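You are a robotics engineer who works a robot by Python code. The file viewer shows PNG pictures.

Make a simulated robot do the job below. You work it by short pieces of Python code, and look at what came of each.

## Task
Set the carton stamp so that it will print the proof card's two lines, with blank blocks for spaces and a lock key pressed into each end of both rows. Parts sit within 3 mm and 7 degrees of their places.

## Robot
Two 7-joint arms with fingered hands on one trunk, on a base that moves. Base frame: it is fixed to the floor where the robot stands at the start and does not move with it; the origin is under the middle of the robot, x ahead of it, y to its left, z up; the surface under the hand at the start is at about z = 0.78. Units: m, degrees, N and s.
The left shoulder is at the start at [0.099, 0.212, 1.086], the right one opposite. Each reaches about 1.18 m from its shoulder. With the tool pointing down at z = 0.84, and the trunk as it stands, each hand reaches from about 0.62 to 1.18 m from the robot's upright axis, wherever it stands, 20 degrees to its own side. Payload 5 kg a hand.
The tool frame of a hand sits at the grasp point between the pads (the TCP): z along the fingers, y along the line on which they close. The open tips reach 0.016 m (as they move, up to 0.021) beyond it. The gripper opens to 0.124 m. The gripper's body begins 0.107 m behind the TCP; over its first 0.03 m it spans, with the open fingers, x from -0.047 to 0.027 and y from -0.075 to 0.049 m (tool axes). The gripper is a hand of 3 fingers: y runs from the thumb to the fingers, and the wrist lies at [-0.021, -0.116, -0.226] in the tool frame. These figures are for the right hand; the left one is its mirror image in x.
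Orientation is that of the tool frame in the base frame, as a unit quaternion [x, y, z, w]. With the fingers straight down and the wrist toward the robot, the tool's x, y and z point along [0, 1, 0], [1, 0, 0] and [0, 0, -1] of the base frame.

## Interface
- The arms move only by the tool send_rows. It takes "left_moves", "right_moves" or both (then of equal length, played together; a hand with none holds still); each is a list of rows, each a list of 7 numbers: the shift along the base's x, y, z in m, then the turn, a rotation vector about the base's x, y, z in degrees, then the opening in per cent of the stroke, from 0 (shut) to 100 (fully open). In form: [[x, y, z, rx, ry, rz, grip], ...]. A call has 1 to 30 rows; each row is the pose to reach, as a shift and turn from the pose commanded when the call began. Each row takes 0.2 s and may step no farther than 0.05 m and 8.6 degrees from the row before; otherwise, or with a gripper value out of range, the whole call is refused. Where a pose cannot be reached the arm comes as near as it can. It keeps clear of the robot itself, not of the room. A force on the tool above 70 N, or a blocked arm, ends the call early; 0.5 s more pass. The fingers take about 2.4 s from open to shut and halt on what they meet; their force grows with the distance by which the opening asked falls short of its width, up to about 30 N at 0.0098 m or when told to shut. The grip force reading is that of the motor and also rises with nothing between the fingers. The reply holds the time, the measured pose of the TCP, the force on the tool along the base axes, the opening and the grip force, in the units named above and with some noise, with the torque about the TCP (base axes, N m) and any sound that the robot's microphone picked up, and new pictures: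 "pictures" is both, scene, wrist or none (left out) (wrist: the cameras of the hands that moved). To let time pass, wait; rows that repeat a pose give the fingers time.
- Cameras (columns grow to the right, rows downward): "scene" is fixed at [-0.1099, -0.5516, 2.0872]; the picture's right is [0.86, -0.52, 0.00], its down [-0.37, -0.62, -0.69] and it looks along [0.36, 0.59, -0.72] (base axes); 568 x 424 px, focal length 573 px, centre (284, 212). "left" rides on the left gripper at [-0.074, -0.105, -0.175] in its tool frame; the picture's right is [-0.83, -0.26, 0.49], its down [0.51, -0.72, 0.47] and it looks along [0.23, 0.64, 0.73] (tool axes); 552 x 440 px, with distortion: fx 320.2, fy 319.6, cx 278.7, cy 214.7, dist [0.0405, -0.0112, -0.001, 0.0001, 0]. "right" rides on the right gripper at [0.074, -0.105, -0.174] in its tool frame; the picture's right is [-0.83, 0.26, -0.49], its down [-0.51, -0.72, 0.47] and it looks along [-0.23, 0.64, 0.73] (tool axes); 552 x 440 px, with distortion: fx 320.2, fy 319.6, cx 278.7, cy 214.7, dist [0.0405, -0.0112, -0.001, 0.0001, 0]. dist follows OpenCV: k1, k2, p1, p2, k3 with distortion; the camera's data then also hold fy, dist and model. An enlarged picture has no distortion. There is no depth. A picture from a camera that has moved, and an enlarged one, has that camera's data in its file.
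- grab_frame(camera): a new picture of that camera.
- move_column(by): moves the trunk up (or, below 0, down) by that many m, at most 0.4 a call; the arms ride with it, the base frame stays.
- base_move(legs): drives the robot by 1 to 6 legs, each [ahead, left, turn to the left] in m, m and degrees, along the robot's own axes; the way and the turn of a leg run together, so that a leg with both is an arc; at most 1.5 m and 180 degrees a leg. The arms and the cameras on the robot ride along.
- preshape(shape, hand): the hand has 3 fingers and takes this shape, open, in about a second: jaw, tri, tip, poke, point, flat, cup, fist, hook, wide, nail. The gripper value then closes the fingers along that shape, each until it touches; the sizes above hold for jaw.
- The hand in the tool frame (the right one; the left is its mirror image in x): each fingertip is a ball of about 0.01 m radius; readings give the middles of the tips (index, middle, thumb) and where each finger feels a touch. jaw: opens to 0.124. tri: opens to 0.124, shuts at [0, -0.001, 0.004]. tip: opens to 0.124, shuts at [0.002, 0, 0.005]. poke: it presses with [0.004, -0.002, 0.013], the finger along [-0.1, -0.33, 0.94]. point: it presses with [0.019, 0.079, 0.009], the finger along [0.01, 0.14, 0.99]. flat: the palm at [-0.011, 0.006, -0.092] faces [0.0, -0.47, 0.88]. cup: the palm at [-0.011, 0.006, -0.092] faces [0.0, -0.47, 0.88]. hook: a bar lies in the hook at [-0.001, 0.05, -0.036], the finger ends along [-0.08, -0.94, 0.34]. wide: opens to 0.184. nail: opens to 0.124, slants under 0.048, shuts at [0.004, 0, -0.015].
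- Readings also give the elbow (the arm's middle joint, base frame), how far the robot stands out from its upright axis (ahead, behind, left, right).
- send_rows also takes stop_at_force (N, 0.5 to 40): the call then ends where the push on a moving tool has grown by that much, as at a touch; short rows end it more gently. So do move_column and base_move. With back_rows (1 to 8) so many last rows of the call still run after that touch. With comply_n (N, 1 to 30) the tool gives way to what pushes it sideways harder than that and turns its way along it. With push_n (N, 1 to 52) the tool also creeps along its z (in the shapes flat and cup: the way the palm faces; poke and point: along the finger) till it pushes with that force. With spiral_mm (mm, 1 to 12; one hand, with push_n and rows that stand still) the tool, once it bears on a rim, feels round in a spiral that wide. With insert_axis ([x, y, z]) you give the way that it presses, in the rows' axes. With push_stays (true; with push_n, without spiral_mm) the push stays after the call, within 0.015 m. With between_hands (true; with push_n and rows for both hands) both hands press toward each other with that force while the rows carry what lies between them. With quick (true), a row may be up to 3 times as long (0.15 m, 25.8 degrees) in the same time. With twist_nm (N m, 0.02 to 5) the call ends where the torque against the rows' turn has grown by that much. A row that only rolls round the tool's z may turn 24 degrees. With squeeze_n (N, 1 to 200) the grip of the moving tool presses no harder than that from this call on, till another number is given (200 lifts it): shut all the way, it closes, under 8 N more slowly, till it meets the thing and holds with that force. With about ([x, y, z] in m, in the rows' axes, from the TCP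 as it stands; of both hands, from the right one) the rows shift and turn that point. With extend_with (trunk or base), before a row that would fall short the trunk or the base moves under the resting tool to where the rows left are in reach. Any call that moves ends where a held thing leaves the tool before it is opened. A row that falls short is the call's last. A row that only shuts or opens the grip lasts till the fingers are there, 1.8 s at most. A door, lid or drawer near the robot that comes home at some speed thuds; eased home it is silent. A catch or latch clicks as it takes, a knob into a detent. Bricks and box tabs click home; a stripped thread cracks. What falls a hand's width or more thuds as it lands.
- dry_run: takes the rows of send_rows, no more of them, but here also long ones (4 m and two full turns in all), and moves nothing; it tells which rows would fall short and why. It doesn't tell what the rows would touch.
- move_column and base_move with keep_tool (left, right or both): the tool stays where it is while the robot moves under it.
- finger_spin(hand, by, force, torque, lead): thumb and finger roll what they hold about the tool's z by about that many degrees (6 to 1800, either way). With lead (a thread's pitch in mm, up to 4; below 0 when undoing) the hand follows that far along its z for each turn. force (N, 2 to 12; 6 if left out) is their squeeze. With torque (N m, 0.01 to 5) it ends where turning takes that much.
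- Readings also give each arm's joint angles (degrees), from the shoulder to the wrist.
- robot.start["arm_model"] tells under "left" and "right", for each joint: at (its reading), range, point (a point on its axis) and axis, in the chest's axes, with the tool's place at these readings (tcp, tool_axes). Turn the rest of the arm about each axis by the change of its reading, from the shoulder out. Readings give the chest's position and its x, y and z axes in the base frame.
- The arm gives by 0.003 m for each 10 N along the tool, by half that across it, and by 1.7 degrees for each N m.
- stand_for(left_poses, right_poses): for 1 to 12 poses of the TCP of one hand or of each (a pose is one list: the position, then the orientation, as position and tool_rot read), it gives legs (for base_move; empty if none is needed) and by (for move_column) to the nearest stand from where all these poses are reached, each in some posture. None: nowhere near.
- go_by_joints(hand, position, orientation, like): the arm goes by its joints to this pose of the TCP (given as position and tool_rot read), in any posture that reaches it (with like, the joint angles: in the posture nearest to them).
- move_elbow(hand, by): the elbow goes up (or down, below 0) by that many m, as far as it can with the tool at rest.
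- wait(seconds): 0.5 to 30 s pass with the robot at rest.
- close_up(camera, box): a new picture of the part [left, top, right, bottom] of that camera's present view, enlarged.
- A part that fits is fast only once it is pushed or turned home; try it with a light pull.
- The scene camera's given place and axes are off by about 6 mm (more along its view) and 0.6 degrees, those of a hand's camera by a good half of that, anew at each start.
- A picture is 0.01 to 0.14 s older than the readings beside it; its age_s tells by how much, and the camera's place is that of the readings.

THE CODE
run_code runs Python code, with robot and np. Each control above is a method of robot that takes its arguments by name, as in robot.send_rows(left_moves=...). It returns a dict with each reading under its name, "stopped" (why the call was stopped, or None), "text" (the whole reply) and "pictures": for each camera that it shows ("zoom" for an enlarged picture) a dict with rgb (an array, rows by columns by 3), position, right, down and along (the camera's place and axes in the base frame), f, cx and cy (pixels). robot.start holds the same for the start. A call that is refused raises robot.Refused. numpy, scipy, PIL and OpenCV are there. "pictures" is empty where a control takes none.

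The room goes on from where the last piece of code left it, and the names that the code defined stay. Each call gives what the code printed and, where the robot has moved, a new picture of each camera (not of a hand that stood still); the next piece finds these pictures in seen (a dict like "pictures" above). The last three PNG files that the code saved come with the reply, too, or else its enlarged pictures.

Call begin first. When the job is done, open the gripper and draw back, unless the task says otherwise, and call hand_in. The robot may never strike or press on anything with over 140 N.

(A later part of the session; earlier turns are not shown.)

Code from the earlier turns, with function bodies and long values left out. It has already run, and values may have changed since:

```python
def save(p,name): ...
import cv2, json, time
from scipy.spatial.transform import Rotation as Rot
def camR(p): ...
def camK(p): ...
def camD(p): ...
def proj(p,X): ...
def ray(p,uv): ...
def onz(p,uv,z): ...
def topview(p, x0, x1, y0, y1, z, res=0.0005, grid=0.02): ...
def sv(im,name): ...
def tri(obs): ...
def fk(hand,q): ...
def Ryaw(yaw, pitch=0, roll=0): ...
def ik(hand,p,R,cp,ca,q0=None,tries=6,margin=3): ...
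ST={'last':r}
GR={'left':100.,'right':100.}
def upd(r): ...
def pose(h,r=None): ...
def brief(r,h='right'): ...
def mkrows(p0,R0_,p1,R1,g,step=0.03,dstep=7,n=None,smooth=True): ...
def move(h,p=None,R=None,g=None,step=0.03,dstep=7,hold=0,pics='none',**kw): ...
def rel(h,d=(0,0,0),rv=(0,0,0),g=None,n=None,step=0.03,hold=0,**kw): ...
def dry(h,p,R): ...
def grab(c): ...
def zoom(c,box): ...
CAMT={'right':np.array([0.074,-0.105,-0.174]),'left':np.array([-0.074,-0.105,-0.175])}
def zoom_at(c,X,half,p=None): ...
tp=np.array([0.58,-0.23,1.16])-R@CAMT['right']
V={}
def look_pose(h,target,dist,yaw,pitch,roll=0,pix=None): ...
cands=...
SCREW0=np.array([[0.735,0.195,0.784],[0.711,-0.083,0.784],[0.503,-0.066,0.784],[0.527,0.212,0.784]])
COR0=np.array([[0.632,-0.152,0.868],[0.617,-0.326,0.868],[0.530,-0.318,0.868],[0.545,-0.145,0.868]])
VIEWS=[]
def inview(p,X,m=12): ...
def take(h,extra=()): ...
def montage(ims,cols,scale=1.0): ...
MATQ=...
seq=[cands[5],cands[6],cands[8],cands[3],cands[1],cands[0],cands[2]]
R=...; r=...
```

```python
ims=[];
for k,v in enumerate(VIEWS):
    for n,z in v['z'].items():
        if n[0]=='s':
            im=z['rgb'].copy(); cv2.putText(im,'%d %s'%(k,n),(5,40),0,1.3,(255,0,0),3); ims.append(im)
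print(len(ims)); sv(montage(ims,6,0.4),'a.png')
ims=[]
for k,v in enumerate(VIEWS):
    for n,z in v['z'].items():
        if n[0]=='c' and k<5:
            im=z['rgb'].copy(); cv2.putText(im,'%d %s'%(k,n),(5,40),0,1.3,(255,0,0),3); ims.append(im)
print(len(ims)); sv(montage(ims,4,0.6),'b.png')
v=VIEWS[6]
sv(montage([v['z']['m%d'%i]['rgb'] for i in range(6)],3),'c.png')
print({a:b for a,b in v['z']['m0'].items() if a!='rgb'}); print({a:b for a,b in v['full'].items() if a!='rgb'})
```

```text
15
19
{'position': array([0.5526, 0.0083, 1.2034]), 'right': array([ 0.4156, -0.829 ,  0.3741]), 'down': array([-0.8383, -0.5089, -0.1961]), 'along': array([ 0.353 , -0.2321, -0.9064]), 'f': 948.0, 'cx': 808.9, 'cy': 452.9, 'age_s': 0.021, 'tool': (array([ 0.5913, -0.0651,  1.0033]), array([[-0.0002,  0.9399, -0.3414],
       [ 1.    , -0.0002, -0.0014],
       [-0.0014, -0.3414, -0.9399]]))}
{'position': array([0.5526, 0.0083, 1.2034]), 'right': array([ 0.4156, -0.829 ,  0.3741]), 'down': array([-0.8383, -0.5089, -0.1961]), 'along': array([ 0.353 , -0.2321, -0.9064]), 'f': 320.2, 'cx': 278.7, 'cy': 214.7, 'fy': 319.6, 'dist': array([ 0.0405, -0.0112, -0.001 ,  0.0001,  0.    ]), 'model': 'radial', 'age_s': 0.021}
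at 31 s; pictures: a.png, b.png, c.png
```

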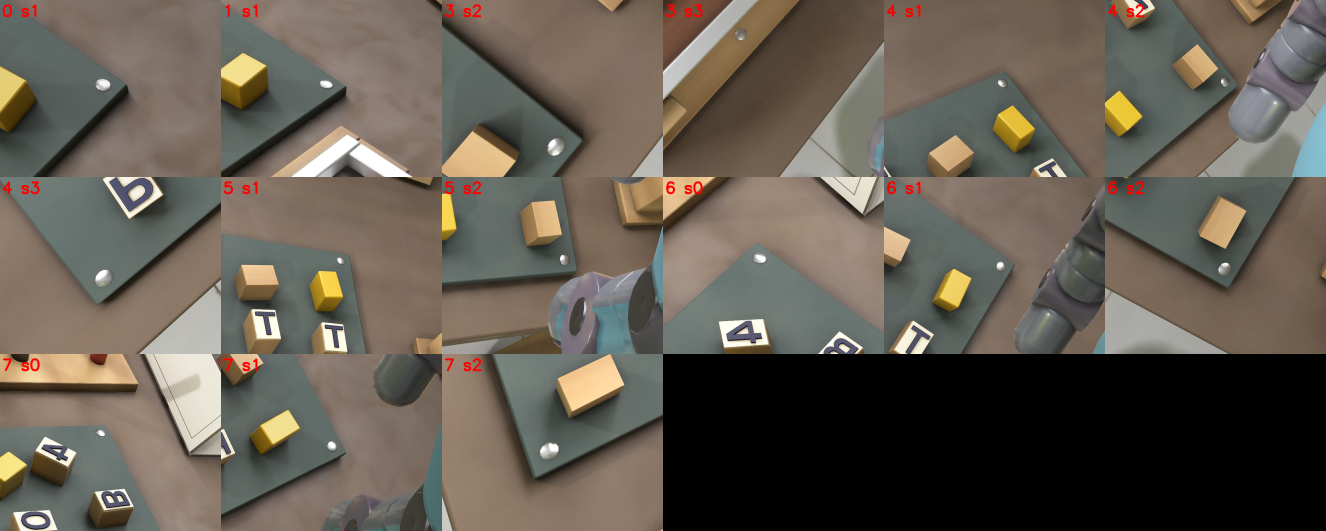

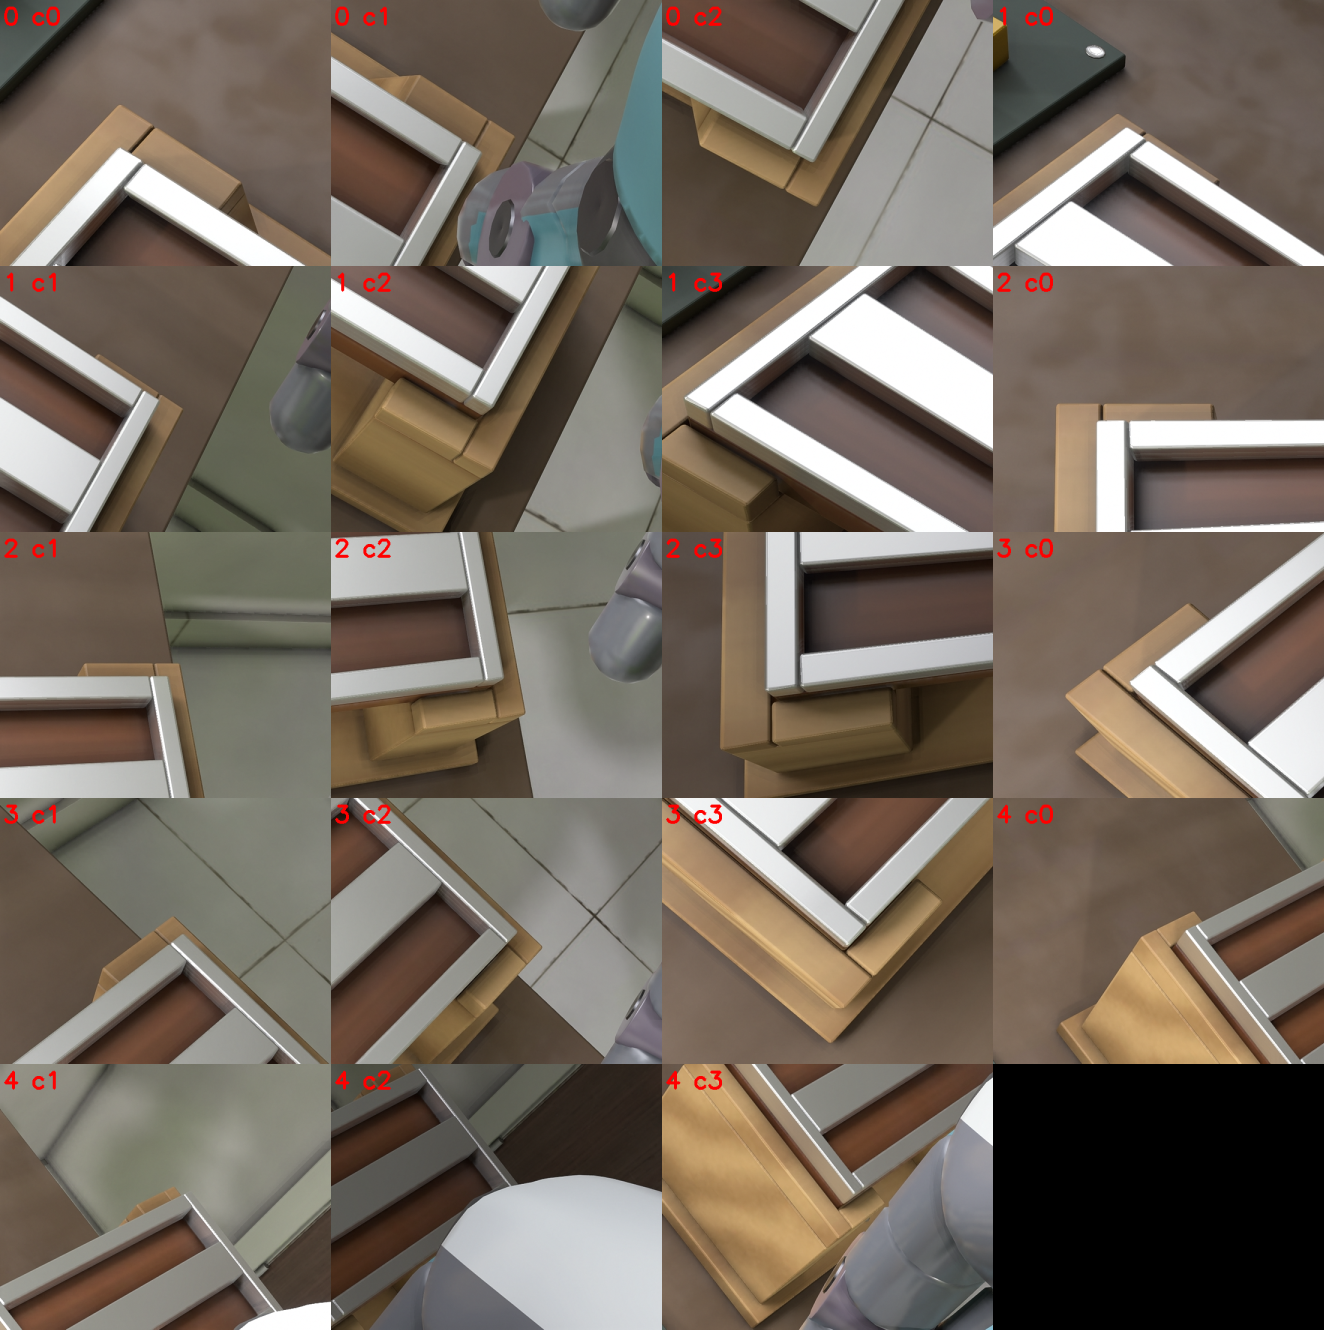

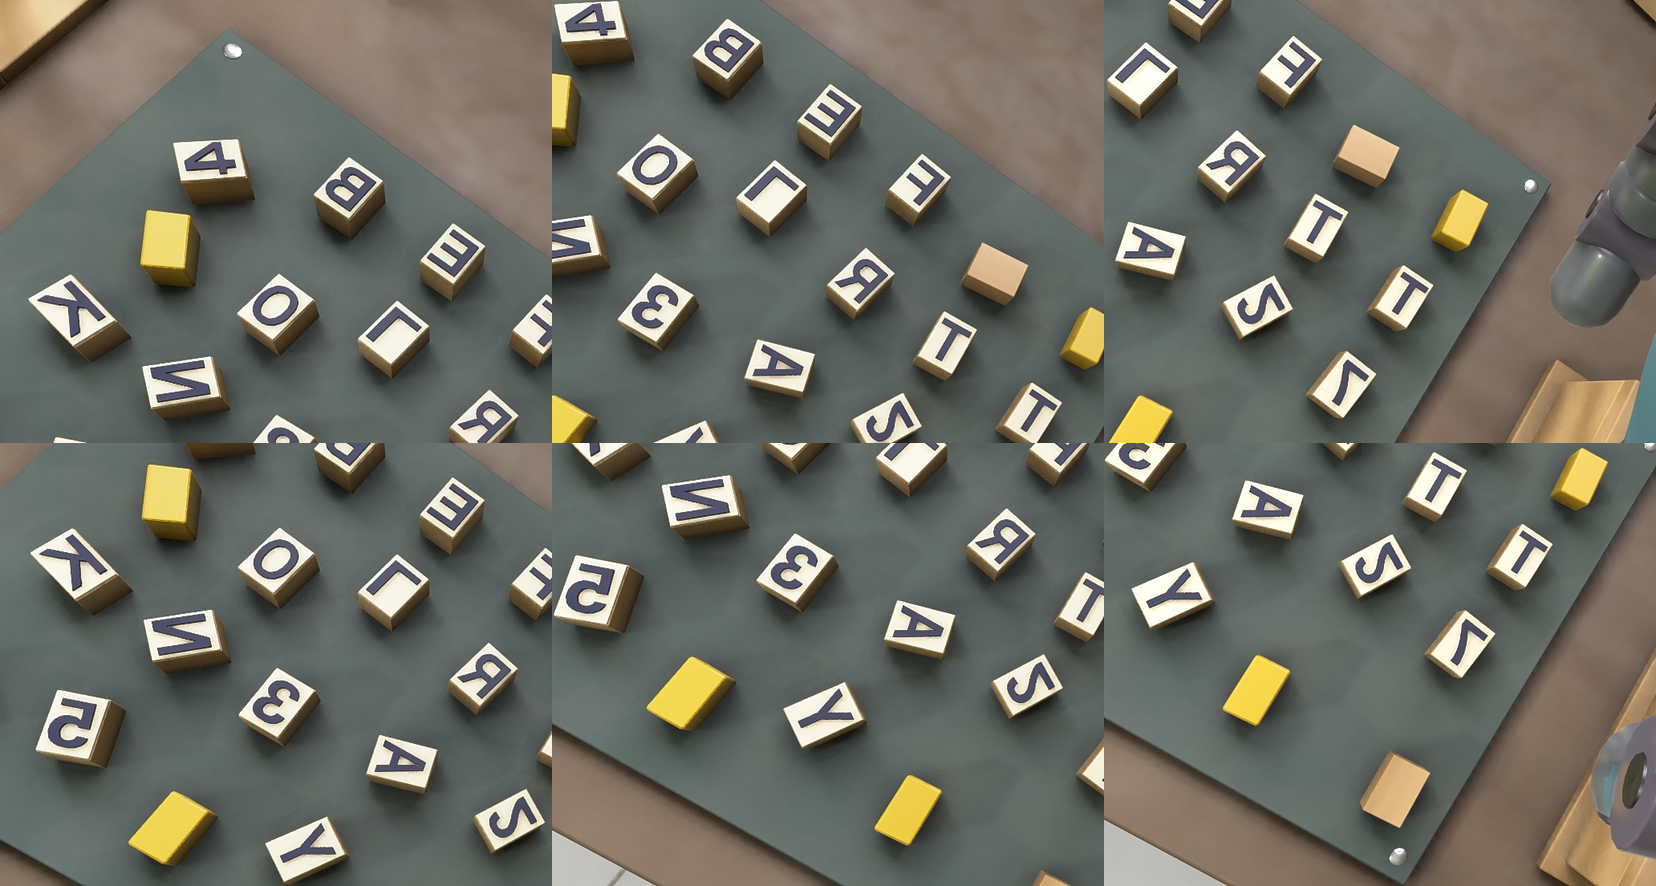

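```python
from scipy.optimize import least_squares
def blob(z,uv,rad=45):
    im=z['rgb'].astype(float); g=im.mean(2)
    u,v=int(uv[0]),int(uv[1]); u0=max(0,u-rad);v0=max(0,v-rad)
    sub=g[v0:v+rad,u0:u+rad]; bg=np.median(sub)
    m=(sub>bg+35).astype(np.uint8)
    n,lab,st,cen=cv2.connectedComponentsWithStats(m)
    k=min([i for i in range(1,n) if st[i,4]>60],key=lambda i:np.hypot(cen[i][0]+u0-u,cen[i][1]+v0-v))
    hull=cv2.convexHull(cv2.findNonZero((lab==k).astype(np.uint8))); M=cv2.moments(hull)
    return np.array([M['m10']/M['m00']+u0,M['m01']/M['m00']+v0])
OBS=[]
for k,n,u,v in [(0,'s1',103,85),(1,'s1',326,84),(3,'s2',555,147),(4,'s1',1002,83),(4,'s2',1224,82),(4,'s3',103,278),(5,'s1',340,260),(5,'s2',564,259),(6,'s0',759,258),(6,'s1',1000,266),(6,'s2',1224,269),(7,'s0',101,433),(7,'s1',332,446),(7,'s2',549,451)]:
    uv=np.array([u%221,v%177])/0.4; z=VIEWS[k]['z'][n]; b=blob(z,uv); OBS.append((k,n,z,b)); print(k,n,np.round(b-uv,1),end='; ')
for k,n,u,v in [(0,'c0',121,148),(0,'c1',480,150),(0,'c2',812,160),(1,'c0',1127,128),(1,'c1',158,398),(1,'c2',487,410),(1,'c3',686,398),(2,'c0',1097,421),(2,'c1',168,677),(2,'c2',502,681),(2,'c3',767,690),(3,'c0',1131,682),(3,'c1',181,935),(3,'c2',516,933),(3,'c3',848,947),(4,'c0',1177,933),(4,'c1',185,1194)]:
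    uv=np.array([u%331,v%266])/0.6; OBS.append((k,n,VIEWS[k]['z'][n],uv))
def corr(p,d,w=None):
    # d: camera-frame shift (3) and turn (3, rad); w: world-frame shift and turn
    q=dict(p); R=camR(p); o=np.array(p['position'])+R@d[:3]; R=R@Rot.from_rotvec(d[3:6]).as_matrix()
    if w is not None: o=o+w[:3]; R=Rot.from_rotvec(w[3:]).as_matrix()@R
    q['position']=o; q['right'],q['down'],q['along']=R[:,0],R[:,1],R[:,2]; return q
def BA(OBS,P0,sp=0.0003,sr=0.0008,spx=0.3):
    names=sorted(set(o[1] for o in OBS)); vs=sorted(set(o[0] for o in OBS))
    def un(x):
        return {'right':x[:6],'left':x[6:12]},{n:x[12+3*i:15+3*i] for i,n in enumerate(names)},{k:x[12+3*len(names)+6*i:18+3*len(names)+6*i] for i,k in enumerate(vs)}
    def res(x,raw=False):
        D,P,W=un(x); e=[]
        for k,n,z,uv in OBS:
            q=corr(z,D[VIEWS[k]['hand']],W[k]); e.append((proj(q,P[n])[0]-uv)*320/z['f']/spx)
        if raw: return np.array(e)*spx
        e=list(np.ravel(e))
        for h in D: e+=list(D[h][:3]/0.004)+list(D[h][3:]/0.007)
        for k in W: e+=list(W[k][:3]/sp)+list(W[k][3:]/sr)
        return np.array(e)
    x0=np.r_[np.zeros(12),np.ravel([P0[n] for n in names]),np.zeros(6*len(vs))]
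    s=least_squares(res,x0,x_scale=0.001,loss='soft_l1',f_scale=2)
    cov=np.linalg.inv(s.jac.T@s.jac)
    return un(s.x),res(s.x,True),np.sqrt(np.diag(cov))
P0={**{'s%d'%i:SCREW0[i] for i in range(4)},**{'c%d'%i:COR0[i] for i in range(4)}}
(D,P,W),e,sd=BA(OBS,P0)
print(); print(D,sd[:6]); 
for n in P: print(n,P[n])
print(np.round(e,2).T); print(np.array(list(W.values()))*1000)
```

```text
0 s1 [-0.6 -1.2]; 1 s1 [-0.1  0.1]; 3 s2 [-0.3  0.7]; 4 s1 [-1.9  1.3]; 4 s2 [-0.6  1.6]; 4 s3 [-1.3 -1.2]; 5 s1 [-0.   1.5]; 5 s2 [-1.8  1.2]; 6 s0 [1.5 0.8]; 6 s1 [ 0.  -0.4]; 6 s2 [-0.5 -1.6]; 7 s0 [-1.  -0.4]; 7 s1 [-1.  -0.7]; 7 s2 [-0.5 -2.1]; 
{'right': array([-0.0017,  0.0027,  0.0063, -0.0007, -0.0015,  0.003 ]), 'left': array([-0.,  0., -0.,  0., -0.,  0.])} [0.0011 0.001  0.0013 0.0022 0.0024 0.0018]
c0 [ 0.6208 -0.1506  0.873 ]
c1 [ 0.6072 -0.3209  0.8742]
c2 [ 0.5233 -0.3152  0.8712]
c3 [ 0.5375 -0.144   0.8729]
s0 [0.7298 0.1982 0.7859]
s1 [ 0.7063 -0.0851  0.7877]
s2 [ 0.5031 -0.0689  0.7882]
s3 [0.5228 0.2238 0.705 ]
[[-0.09  0.21  0.4  -0.   -0.1  -0.   -0.26 -0.03  0.03 -0.17 -0.22 -0.05  0.4   0.08 -0.    0.22  0.03 -0.01 -0.32  0.22 -0.29  0.38 -0.54  0.06 -0.01 -0.52
   0.26 -0.08 -0.12  0.99 -0.16]
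 [ 0.12 -0.21  0.04 -0.06 -0.54 -0.    0.28  0.17 -0.02  0.29 -0.08 -0.01 -0.11 -0.17 -0.22  0.25  0.08  0.16  0.18 -0.11  0.09  0.01 -0.44 -0.09  0.04  0.17
  -0.11  0.64 -0.5   0.21 -0.06]]
[[-0.1631 -0.2483  0.1629 -0.5554  0.4207 -0.1115]
 [-0.2925  0.1378 -0.0778  0.3129  0.5086  0.1971]
 [ 0.4502 -0.2173 -0.027  -0.5389 -0.7901  0.2716]
 [ 0.0675  0.1617 -0.0318  0.2937 -0.0317  0.1062]
 [ 0.0029 -0.3195  0.1301 -1.1002 -0.2258 -0.1213]
 [-0.2412  0.1734 -0.217   0.8302  1.0933 -0.0668]
 [-0.2112  0.1836 -0.1102  0.625   0.7111 -0.2713]
 [ 0.5701  0.084   0.1705  0.2316 -2.0997 -0.0736]]
at 31 s; pictures: none, as the robot has not moved
```

```python
def C(z,h='right',k=None): return corr(z,D[h],W.get(k) if k is not None else None)
def mosaic(zs,x0,x1,y0,y1,z,res):
    out=None
    for p in zs:
        im=topview(p,x0,x1,y0,y1,z,res,0)
        out=im if out is None else np.where((out.sum(2,keepdims=True)<12)|cv2.dilate((out.sum(2)<12).astype(np.uint8),np.ones((5,5)))[...,None].astype(bool),im,out)
    return np.ascontiguousarray(out)
def ticks(im,x0,x1,y0,y1,res,grid=0.02):
    for x in np.arange(np.ceil(x0/grid)*grid,x1,grid):
        v=int(round((x1-x)/res)); cv2.line(im,(0,v),(8,v),(255,0,0),1); cv2.putText(im,'%.2f'%x,(10,v+4),0,0.4,(255,0,0),1)
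    for y in np.arange(np.ceil(y0/grid)*grid,y1,grid):
        u=int(round((y1-y)/res)); cv2.line(im,(u,0),(u,8),(255,0,0),1); cv2.putText(im,'%.2f'%y,(u-16,20),0,0.4,(255,0,0),1)
    return im
for k,nm in [(6,'a.png'),(4,'b.png')]:
    zs=[C(VIEWS[k]['z'][n],'right',k) for n in VIEWS[k]['z'] if n[0]=='m']
    im=mosaic(zs,0.5,0.74,-0.1,0.22,0.805,0.00025); sv(ticks(im,0.5,0.74,-0.1,0.22,0.00025),nm)
sv(topview(C(V['s1z'],'right',0),0.51,0.64,-0.34,-0.13,0.873,0.0002,0.01),'c.png')
```

```text
at 31 s; pictures: a.png, b.png, c.png
```

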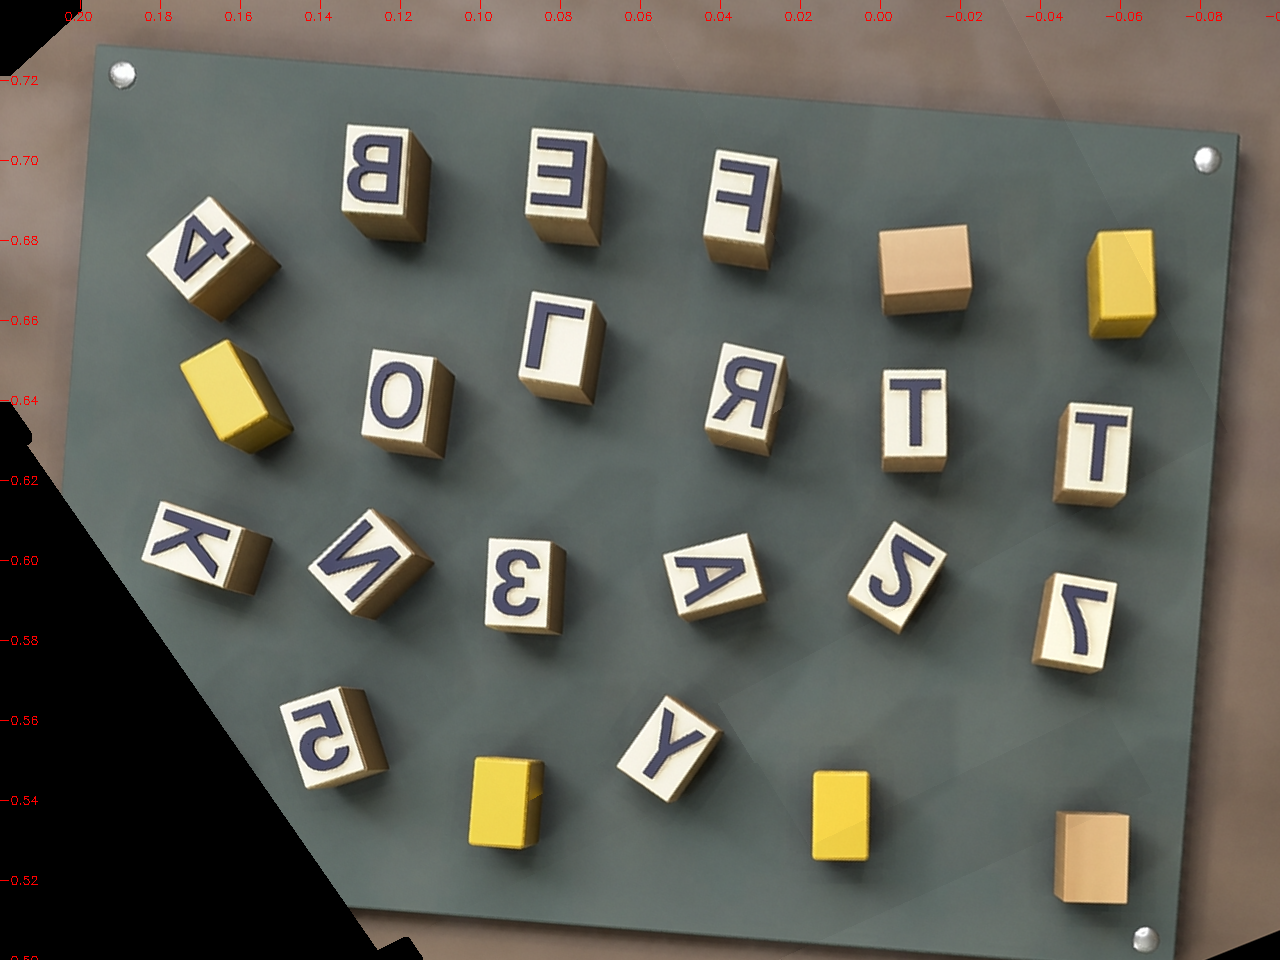

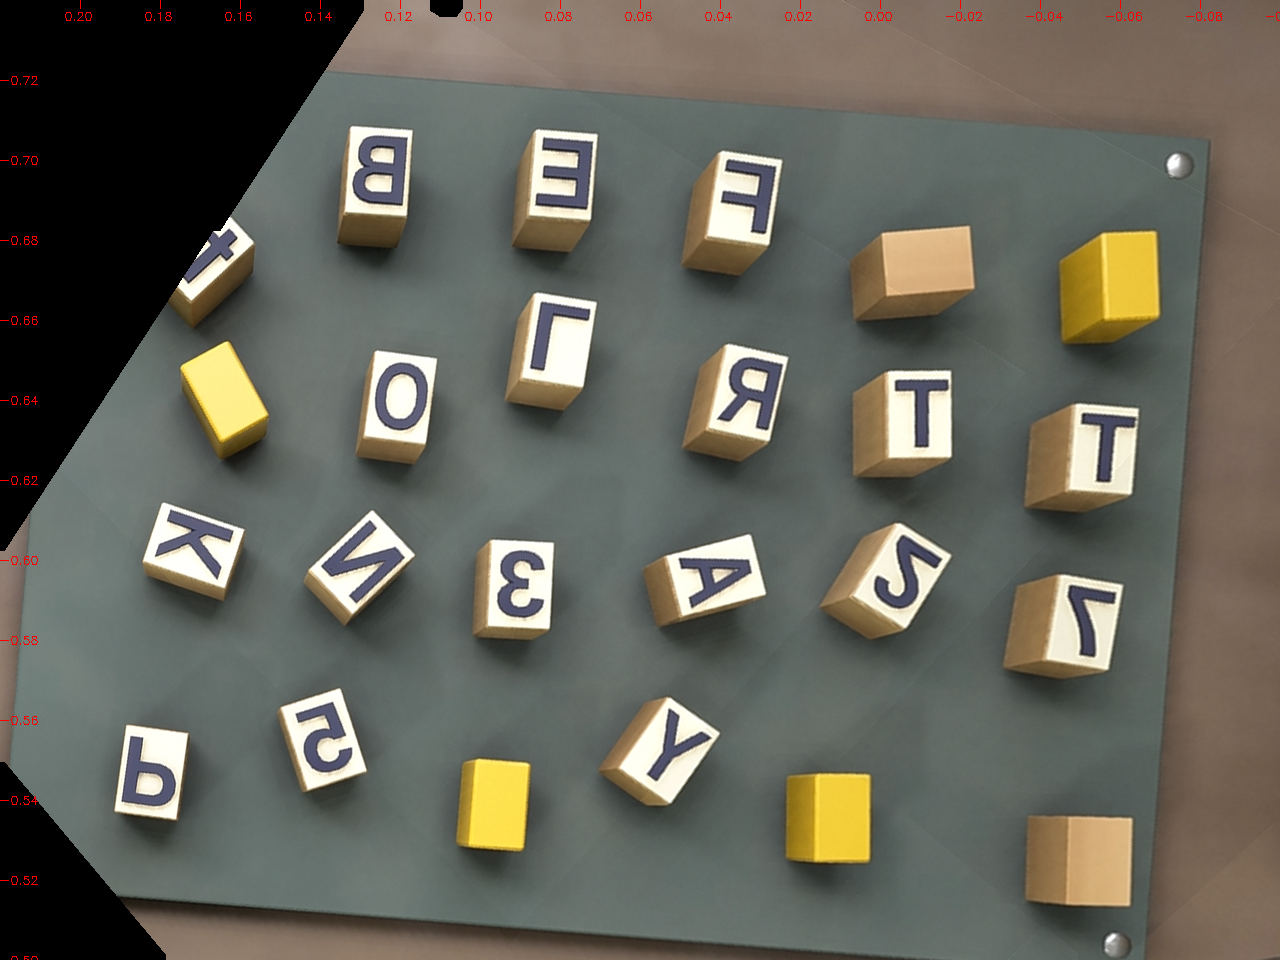

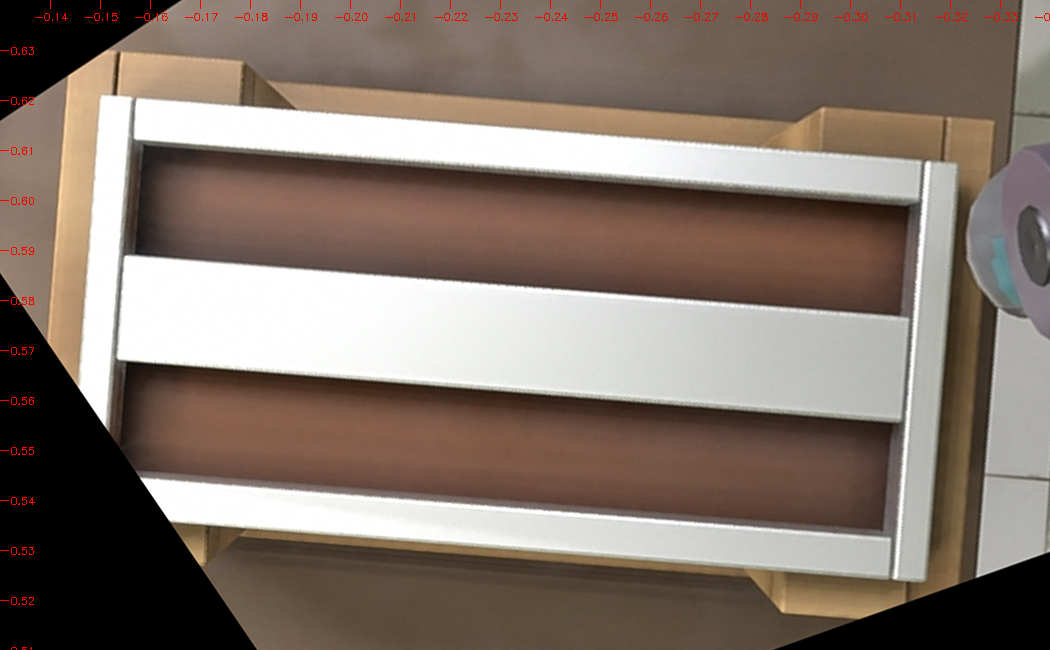

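```python
from scipy.ndimage import map_coordinates, gaussian_filter
def px2xy(u,v): return (0.74-v*0.00025,0.22-u*0.00025)
B={}
for n,u,v,yaw in [('4',200,246,137),('B',377,168,-5),('E',560,170,-5),('F',742,197,-10),('b1',926,259,94),('k1',1127,275,-2),('k2',223,392,27),('O',398,396,-8),('L',558,338,172),('R',746,393,-15),('T1',916,414,-1),('T2',1099,450,-6),('K',194,551,-108),('N',359,562,-43),('3',519,584,-1),('A',718,576,-77),('2',899,576,145),('7',1082,622,-8),('P',152,772,174),('5',320,737,17),('k3',499,802,-2),('Y',670,747,-38),('k4',841,815,0),('b2',1097,859,0)]:
    x,y=px2xy(u,v); B[n]={'x':x,'y':y,'yaw':float(yaw),'z':0.805}
DIM={'t':(0.022,0.016),'b':(0.022,0.016),'k':(0.022,0.014)}
def kind(n): return n[0] if n[0] in 'bk' else 't'
def chan(p,kd):
    im=p['rgb'].astype(np.float32)
    if kd=='t': g=im[...,2]*0.6+im[...,1]*0.4
    elif kd=='k': g=(im[...,0]+im[...,1])/2
    else: g=im[...,0]*0.7+im[...,1]*0.3
    return gaussian_filter(g,0.7)
def rectpts(x,y,yaw,l,w,z,n=14,frac=0.8):
    c,s=np.cos(np.radians(yaw)),np.sin(np.radians(yaw)); a=np.array([c,s,0]); b=np.array([-s,c,0]); o=np.array([x,y,z])
    t=np.linspace(-frac/2,frac/2,n)[:,None]
    P=np.r_[o+a*l/2+b*w*t,o-a*l/2+b*w*t,o+b*w/2+a*l*t,o-b*w/2+a*l*t]
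    N=np.r_[np.tile(a,(n,1)),np.tile(-a,(n,1)),np.tile(b,(n,1)),np.tile(-b,(n,1))]
    return P,N
def samp(g,p,X):
    uv=proj(p,X.reshape(-1,3)); return map_coordinates(g,[uv[:,1],uv[:,0]],order=1,mode='nearest').reshape(X.shape[:-1])
def fit_top(p,b,kd,search=0.003,free=False,dyaw=5):
    g=chan(p,kd); l,w=DIM[kd]; x,y,yaw,z=b['x'],b['y'],b['yaw'],b['z']
    best=None; dd=np.arange(-search,search+1e-9,0.0004)
    OFF=np.array([[i,j,0] for i in dd for j in dd])
    for a in np.arange(-dyaw,dyaw+0.1,2.5):
        Pp,N=rectpts(x,y,yaw+a,l,w,z,8)
        X=Pp[None]+OFF[:,None]
        sc=samp(g,p,X-N*0.0005)-samp(g,p,X+N*0.0005)
        sc=np.clip(sc,-20,45).mean(1); i=sc.argmax()
        if best is None or sc[i]>best[0]: best=(sc[i],x+OFF[i,0],y+OFF[i,1],yaw+a)
    _,x,y,yaw=best
    for it,rg in enumerate([0.0009,0.0007,0.0005]):
        Pp,N=rectpts(x,y,yaw,l,w,z); ts=np.arange(-rg,rg+1e-9,0.00005)
        X=Pp[:,None]+N[:,None]*ts[None,:,None]
        gr=samp(g,p,X-N[:,None]*0.00015)-samp(g,p,X+N[:,None]*0.00015)
        i=gr.argmax(1); d=ts[i]; m=gr.max(1); ok=(m>5)&(i>0)&(i<len(ts)-1)
        r=Pp-np.array([x,y,z]); nn=len(Pp)//4
        A=np.c_[N[:,0],N[:,1],r[:,0]*N[:,1]-r[:,1]*N[:,0],np.r_[np.ones(2*nn),np.zeros(2*nn)]/2,np.r_[np.zeros(2*nn),np.ones(2*nn)]/2]
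        if not free: A=A[:,:3]
        wt=ok*1.0
        for _ in range(4):
            s=np.linalg.lstsq(np.r_[A*wt[:,None],np.eye(A.shape[1])*1e-3],np.r_[d*wt,np.zeros(A.shape[1])],rcond=None)[0]; e=d-A@s; wt=ok/np.sqrt(1+(e/0.0001)**2)
        x+=s[0];y+=s[1];yaw+=np.degrees(s[2])
        if free: l+=s[3]; w+=s[4]
    good=(ok&(np.abs(e)<0.0002)).reshape(4,-1).mean(1)
    return {'x':x,'y':y,'yaw':yaw,'z':z,'l':l,'w':w,'good':good,'score':best[0]}
def bestpic(v,X,m=0.016,k=None):
    best=None
    for n,z in v['z'].items():
        q=C(z,v['hand'],k); uv=proj(q,X)[0]; dist=np.linalg.norm(np.array(X)-q['position']); mm=m*z['f']/dist
        d=min(uv[0],uv[1],z['rgb'].shape[1]-uv[0],z['rgb'].shape[0]-uv[1])
        if d>mm and (best is None or z['f']>best[0]['f']): best=(z,q)
    return best
for k in [4,6]:
  for n,b in B.items():
    bp=bestpic(VIEWS[k],[b['x'],b['y'],b['z']],k=k)
    if bp is None: continue
    f=fit_top(bp[1],b,kind(n),free=True); print(k,n,'%.4f %.4f %.1f  l %.4f w %.4f'%(f['x'],f['y'],f['yaw'],f['l'],f['w']),f['good'].round(1))
```

```text
4 B 0.6973 0.1254 -3.8  l 0.0215 w 0.0155 [1. 1. 1. 1.]
4 E 0.6964 0.0793 -4.6  l 0.0215 w 0.0155 [1. 1. 1. 1.]
4 F 0.6907 0.0340 -8.8  l 0.0215 w 0.0157 [1. 1. 1. 1.]
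4 b1 0.6748 -0.0119 94.5  l 0.0220 w 0.0157 [1. 1. 1. 1.]
4 k1 0.6710 -0.0624 2.2  l 0.0219 w 0.0139 [1.  0.9 1.  1. ]
4 k2 0.6425 0.1641 28.4  l 0.0213 w 0.0138 [1.  0.9 1.  1. ]
4 O 0.6408 0.1199 -7.5  l 0.0216 w 0.0156 [1. 1. 1. 1.]
4 L 0.6551 0.0803 171.1  l 0.0216 w 0.0156 [1. 1. 1. 1.]
4 R 0.6420 0.0331 -12.6  l 0.0216 w 0.0157 [1. 1. 1. 1.]
4 T1 0.6366 -0.0098 0.4  l 0.0216 w 0.0158 [1.  1.  0.9 1. ]
4 T2 0.6279 -0.0558 -4.6  l 0.0216 w 0.0158 [1.  1.  0.9 0.9]
4 K 0.6038 0.1717 -108.5  l 0.0216 w 0.0155 [1. 1. 1. 1.]
4 N 0.5996 0.1295 -46.5  l 0.0216 w 0.0156 [1. 1. 1. 1.]
4 3 0.5940 0.0899 -2.8  l 0.0216 w 0.0156 [1. 1. 1. 1.]
4 A 0.5963 0.0410 -75.5  l 0.0216 w 0.0156 [1. 1. 1. 1.]
4 2 0.5963 -0.0054 148.5  l 0.0216 w 0.0158 [0.9 1.  1.  0.6]
4 7 0.5846 -0.0509 -9.7  l 0.0217 w 0.0159 [1.  1.  0.9 1. ]
4 P 0.5470 0.1823 172.2  l 0.0218 w 0.0156 [1. 1. 1. 1.]
4 5 0.5553 0.1391 17.9  l 0.0218 w 0.0156 [1. 1. 1. 1.]
4 k3 0.5389 0.0953 -4.3  l 0.0221 w 0.0137 [1. 1. 1. 1.]
4 Y 0.5525 0.0527 -35.3  l 0.0217 w 0.0158 [1.  0.9 1.  1. ]
4 k4 0.5356 0.0095 -0.3  l 0.0221 w 0.0138 [1. 1. 1. 1.]
4 b2 0.5247 -0.0547 -1.5  l 0.0221 w 0.0160 [1. 1. 1. 1.]
6 4 0.6781 0.1705 132.6  l 0.0216 w 0.0155 [1. 1. 1. 1.]
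6 B 0.6977 0.1264 -3.9  l 0.0216 w 0.0153 [1. 1. 1. 1.]
6 E 0.6967 0.0803 -4.6  l 0.0216 w 0.0154 [1. 1. 1. 1.]
6 F 0.6909 0.0350 -8.8  l 0.0216 w 0.0155 [1. 1. 1. 1.]
6 b1 0.6752 -0.0112 94.9  l 0.0220 w 0.0158 [1. 1. 1. 1.]
6 k1 0.6714 -0.0615 2.5  l 0.0219 w 0.0135 [1.  0.6 0.9 0.9]
6 k2 0.6427 0.1641 28.5  l 0.0215 w 0.0138 [1.  0.4 1.  1. ]
6 O 0.6411 0.1208 -7.7  l 0.0216 w 0.0154 [1. 1. 1. 1.]
6 L 0.6554 0.0812 171.1  l 0.0216 w 0.0154 [1. 1. 1. 1.]
6 R 0.6423 0.0340 -12.7  l 0.0216 w 0.0155 [1. 1. 1. 1.]
6 T1 0.6369 -0.0086 0.6  l 0.0216 w 0.0156 [1. 1. 1. 1.]
6 T2 0.6282 -0.0544 -4.5  l 0.0216 w 0.0156 [1. 1. 1. 1.]
6 K 0.6042 0.1722 -108.4  l 0.0214 w 0.0157 [1. 1. 1. 1.]
6 N 0.5999 0.1302 -46.5  l 0.0215 w 0.0154 [1. 1. 1. 1.]
6 3 0.5944 0.0907 -2.9  l 0.0216 w 0.0154 [1. 1. 1. 1.]
6 A 0.5967 0.0420 -75.5  l 0.0216 w 0.0155 [1. 1. 1. 1.]
6 2 0.5966 -0.0043 148.2  l 0.0216 w 0.0156 [1. 1. 1. 1.]
6 7 0.5850 -0.0497 -9.7  l 0.0216 w 0.0156 [1. 1. 1. 1.]
6 5 0.5557 0.1397 17.9  l 0.0215 w 0.0154 [1. 1. 1. 1.]
6 k3 0.5396 0.0955 -4.2  l 0.0224 w 0.0134 [0.9 1.  1.  0.6]
6 Y 0.5530 0.0535 -35.0  l 0.0216 w 0.0155 [1. 1. 1. 1.]
6 k4 0.5362 0.0100 -0.3  l 0.0223 w 0.0139 [1.  1.  1.  0.6]
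6 b2 0.5254 -0.0541 -1.4  l 0.0220 w 0.0158 [1. 1. 1. 1.]
at 31 s; pictures: none, as the robot has not moved
```

```python
for k in [4,6]:
  for n,b in B.items():
    bp=bestpic(VIEWS[k],[b['x'],b['y'],b['z']],k=k)
    if bp is None: continue
    f=fit_top(bp[1],b,kind(n),free=True); b.update(x=f['x'],y=f['y'],yaw=f['yaw'])
DIM={'t':(0.0216,0.0156),'b':(0.022,0.0159),'k':(0.022,0.0138)}
def yaw_of(R): return np.degrees(np.arctan2(R[1,1],R[0,1]))
def path_rows(h,wps,step=0.03,dstep=7):
    # wps: list of (p,R); rows relative to the present pose
    p0,R0_=pose(h); pa,Ra=p0,R0_; rows=[]; prev=np.zeros(3)
    for pb,Rb in wps:
        pb=np.array(pb,float); rv=Rot.from_matrix(Rb@Ra.T).as_rotvec()
        n=int(max(1,np.ceil(np.linalg.norm(pb-pa)/step),np.ceil(np.degrees(np.linalg.norm(rv))/dstep)))
        for i in range(1,n+1):
            R=Rot.from_rotvec(rv*i/n).as_matrix()@Ra
            v=Rot.from_matrix(R@R0_.T).as_rotvec(degrees=True); a=np.linalg.norm(v)
            if a>1e-6:
                alt=v-360*v/a
                if np.linalg.norm(alt-prev)<np.linalg.norm(v-prev): v=alt
            prev=v
            rows.append([float(x) for x in list(pa+(pb-pa)*i/n-p0)+list(v)+[GR[h]]])
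        pa,Ra=pb,Rb
    return rows
for n in ['P','L','2','4']:
    b=B[n]; y=b['yaw']-360
    wps=[([b['x'],b['y'],0.95],Ryaw(a)) for a in [-30,-90,-150,y]]+[([b['x'],b['y'],0.805],Ryaw(y))]
    rows=path_rows('right',wps,0.08,15)
    print(n,len(rows),robot.dry_run(right_moves=rows)['text'].split('right fingertips')[0])
```

```text
P 20 right hand would fall short: row 7, 8, 9, 10, 11, 12, 13, 14, 15, 16, 17, 18, 19, 20 (row 7: the arm would meet the other arm; short by 0.001 m and 7.0 degrees; another posture of the arm reaches the last pose; with extend_with the robot looks for a place from which the rows are in reach)

L 20 every row is in reach

2 22 every row is in reach

4 23 right hand would fall short: row 13, 14, 15, 16, 17, 18, 19, 20, 21, 22 (row 13: joint 3, 6 at its end (1 is at the shoulder); short by 0.001 m and 6.0 degrees; another posture of the arm reaches the last pose; with extend_with the robot looks for a place from which the rows are in reach)
at 31 s; pictures: scene
```

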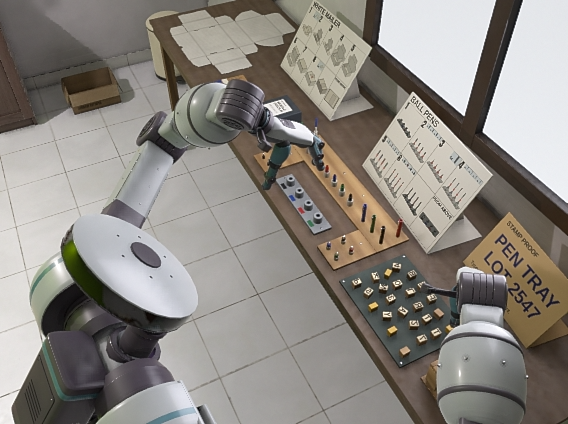

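```python
def go(h,wps,step=0.03,dstep=7,hold=1,check=True,**kw):
    # follows waypoints; splits long paths; refuses paths that fall short
    if check:
        rows=path_rows(h,wps,0.06,12)
        if len(rows)>30: rows=path_rows(h,wps,0.12,24)
        t=robot.dry_run(**{h+'_moves':rows})['text']
        if 'every row is in reach' not in t: raise Exception(t)
    wps=list(wps)
    while wps:
        k=len(wps)
        while k>1 and len(path_rows(h,wps[:k],step,dstep))+hold>30: k-=1
        rows=path_rows(h,wps[:k],step,dstep)
        if len(rows)+hold>30: rows=rows[:24]; k=0
        elif k==len(wps): rows=rows+[rows[-1]]*hold
        r=upd(robot.send_rows(**{h+'_moves':rows},**kw)); wps=wps[k:]
        if r['stopped']: print('STOPPED',r['stopped']); break
    return r
r=go('right',[([0.55,-0.2,1.02],Ryaw(0)),([0.52,-0.40,1.02],Ryaw(0))]); brief(r); print(r['right_joint angles'])
take('right')
upd(robot.preshape(shape='tip',hand='left')); rel('left',g=30)
lc=[([0.625,0.05,0.79],0.42,0,0,0),([0.625,0.05,0.79],0.42,0,25,0),([0.625,0.05,0.79],0.42,35,5,0),([0.625,0.05,0.79],0.42,-30,10,0),([0.625,0.05,0.79],0.42,-60,10,0),([0.58,-0.23,0.87],0.35,-50,0,0),([0.58,-0.23,0.87],0.35,0,10,0)]
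for c in lc:
    p,R=look_pose('left',*c); d=dry('left',p,R); print(c,p,d['text'][:300].split('left fingertips')[0])
```

```text
right t 34.4 pos [ 0.522  -0.3994  1.0177] F [-0.4, 0.5, 0.1] w 0.0366 gf 0.0 stop None
    right joints allow a turn about the tool's z of [240.0, -10.0]
[149.4, 80.1, -96.3, 105.7, -97.9, 71.5, -153.2]
([0.625, 0.05, 0.79], 0.42, 0, 0, 0) [0.5199 0.162  0.9767] every row is in reach

([0.625, 0.05, 0.79], 0.42, 0, 25, 0) [0.6086 0.162  1.0036] every row is in reach

([0.625, 0.05, 0.79], 0.42, 35, 5, 0) [0.4883 0.091  0.9851] every row is in reach

([0.625, 0.05, 0.79], 0.42, -30, 10, 0) [0.6194 0.1826 0.9921] every row is in reach

([0.625, 0.05, 0.79], 0.42, -60, 10, 0) [0.6865 0.1676 0.9921] every row is in reach

([0.58, -0.23, 0.87], 0.35, -50, 0, 0) [ 0.6159 -0.1084  0.9964] every row is in reach

([0.58, -0.23, 0.87], 0.35, 0, 10, 0) [ 0.5329 -0.1243  1.0066] every row is in reach
at 38 s; pictures: scene, right, left, 135_zoom.png, 136_zoom.png, 137_zoom.png
```

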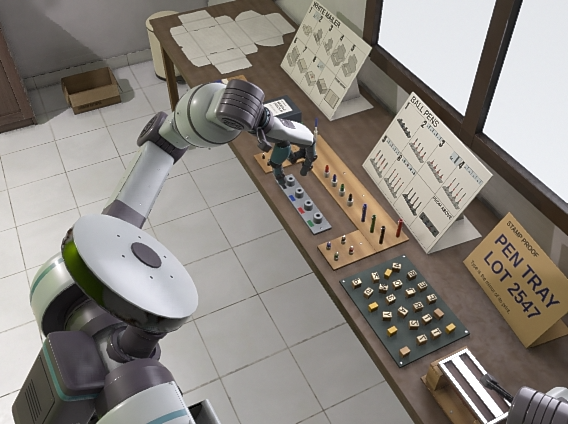

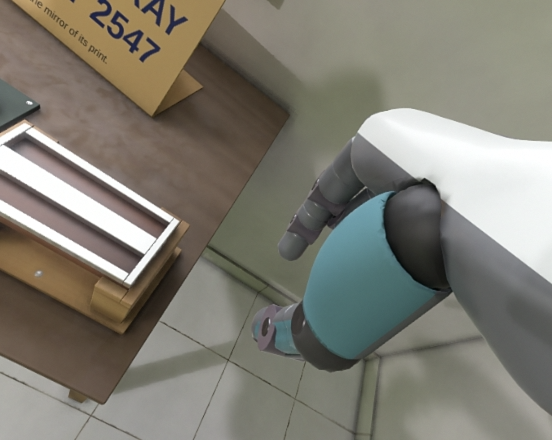

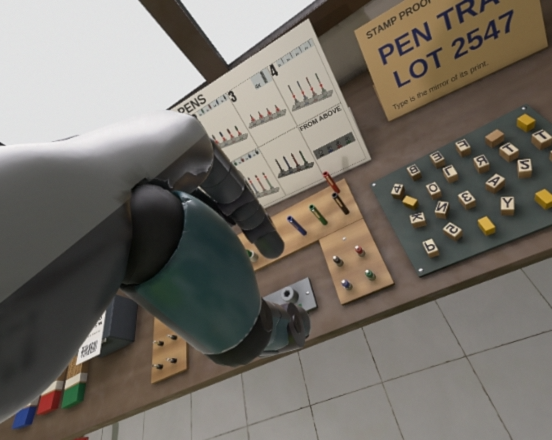

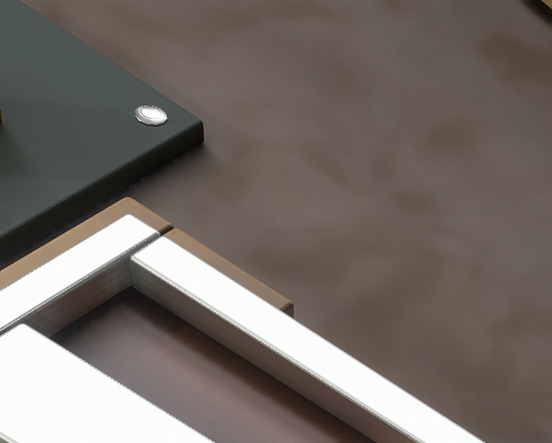

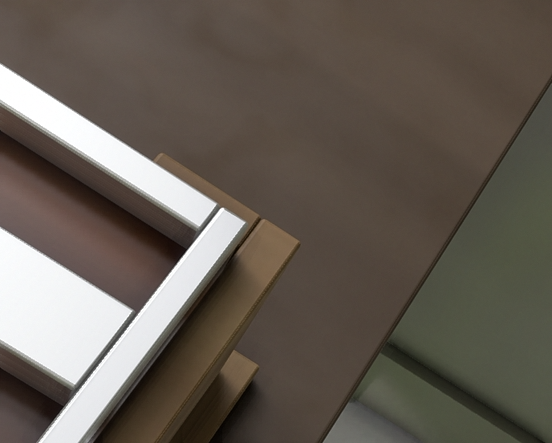

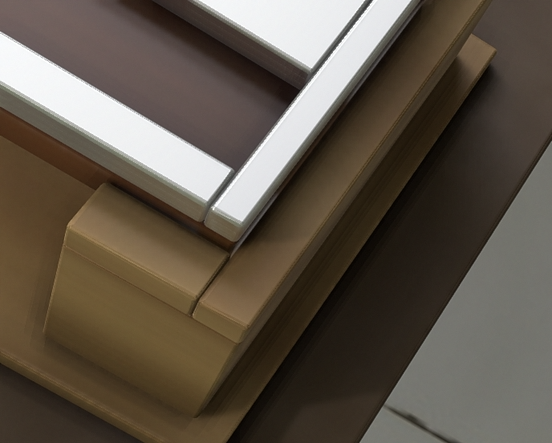

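```python
COR0=np.array([P['c%d'%i] for i in range(4)])
STQ=[('t0',[0.579,-0.19,0.873],95),('t1',[0.571,-0.275,0.873],95)]
n0=len(VIEWS)
for c in [lc[2],lc[0],lc[1],lc[3],lc[4],lc[5],lc[6]]:
    p,R=look_pose('left',*c); p[2]+=0.015
    r=go('left',[(p,R)]); print(r['left_position'],r['left_joint angles'],r['left_force'])
    take('left',MATQ+STQ)
r=go('left',[([0.50,0.30,1.10],Ryaw(0))])
sv(montage([v['full']['rgb'] for v in VIEWS[n0:]],3,0.8),'a.png')
```

```text
[0.4893, 0.0896, 1.0004] [145.2, 26.2, -92.8, 111.2, 79.3, -104.4, 116.2] [-0.3, -0.2, 0.8]
[0.5189, 0.1631, 0.9903] [143.9, 41.8, -93.4, 117.9, 69.7, -83.2, 78.0] [-0.4, -0.7, -0.2]
[0.608, 0.1628, 1.0195] [140.4, 30.2, -89.8, 84.0, 92.0, -91.3, 53.7] [-0.4, 0.3, 0.0]
[0.6204, 0.1832, 1.0081] [135.7, 37.8, -85.2, 92.5, 86.2, -76.4, 26.1] [0.5, 0.2, -0.1]
[0.6866, 0.166, 1.0053] [131.4, 28.9, -79.9, 71.8, 98.6, -77.7, -16.4] [0.1, 0.2, -0.8]
[0.6159, -0.1071, 1.0139] [132.7, 13.4, -83.1, 81.2, 83.2, -64.5, 20.8] [-0.8, -0.2, 0.3]
[0.5349, -0.1254, 1.0207] [141.1, 6.1, -88.9, 86.7, 78.8, -89.3, 80.4] [0.1, 0.4, -0.9]
at 59 s; pictures: scene, left, a.png
```

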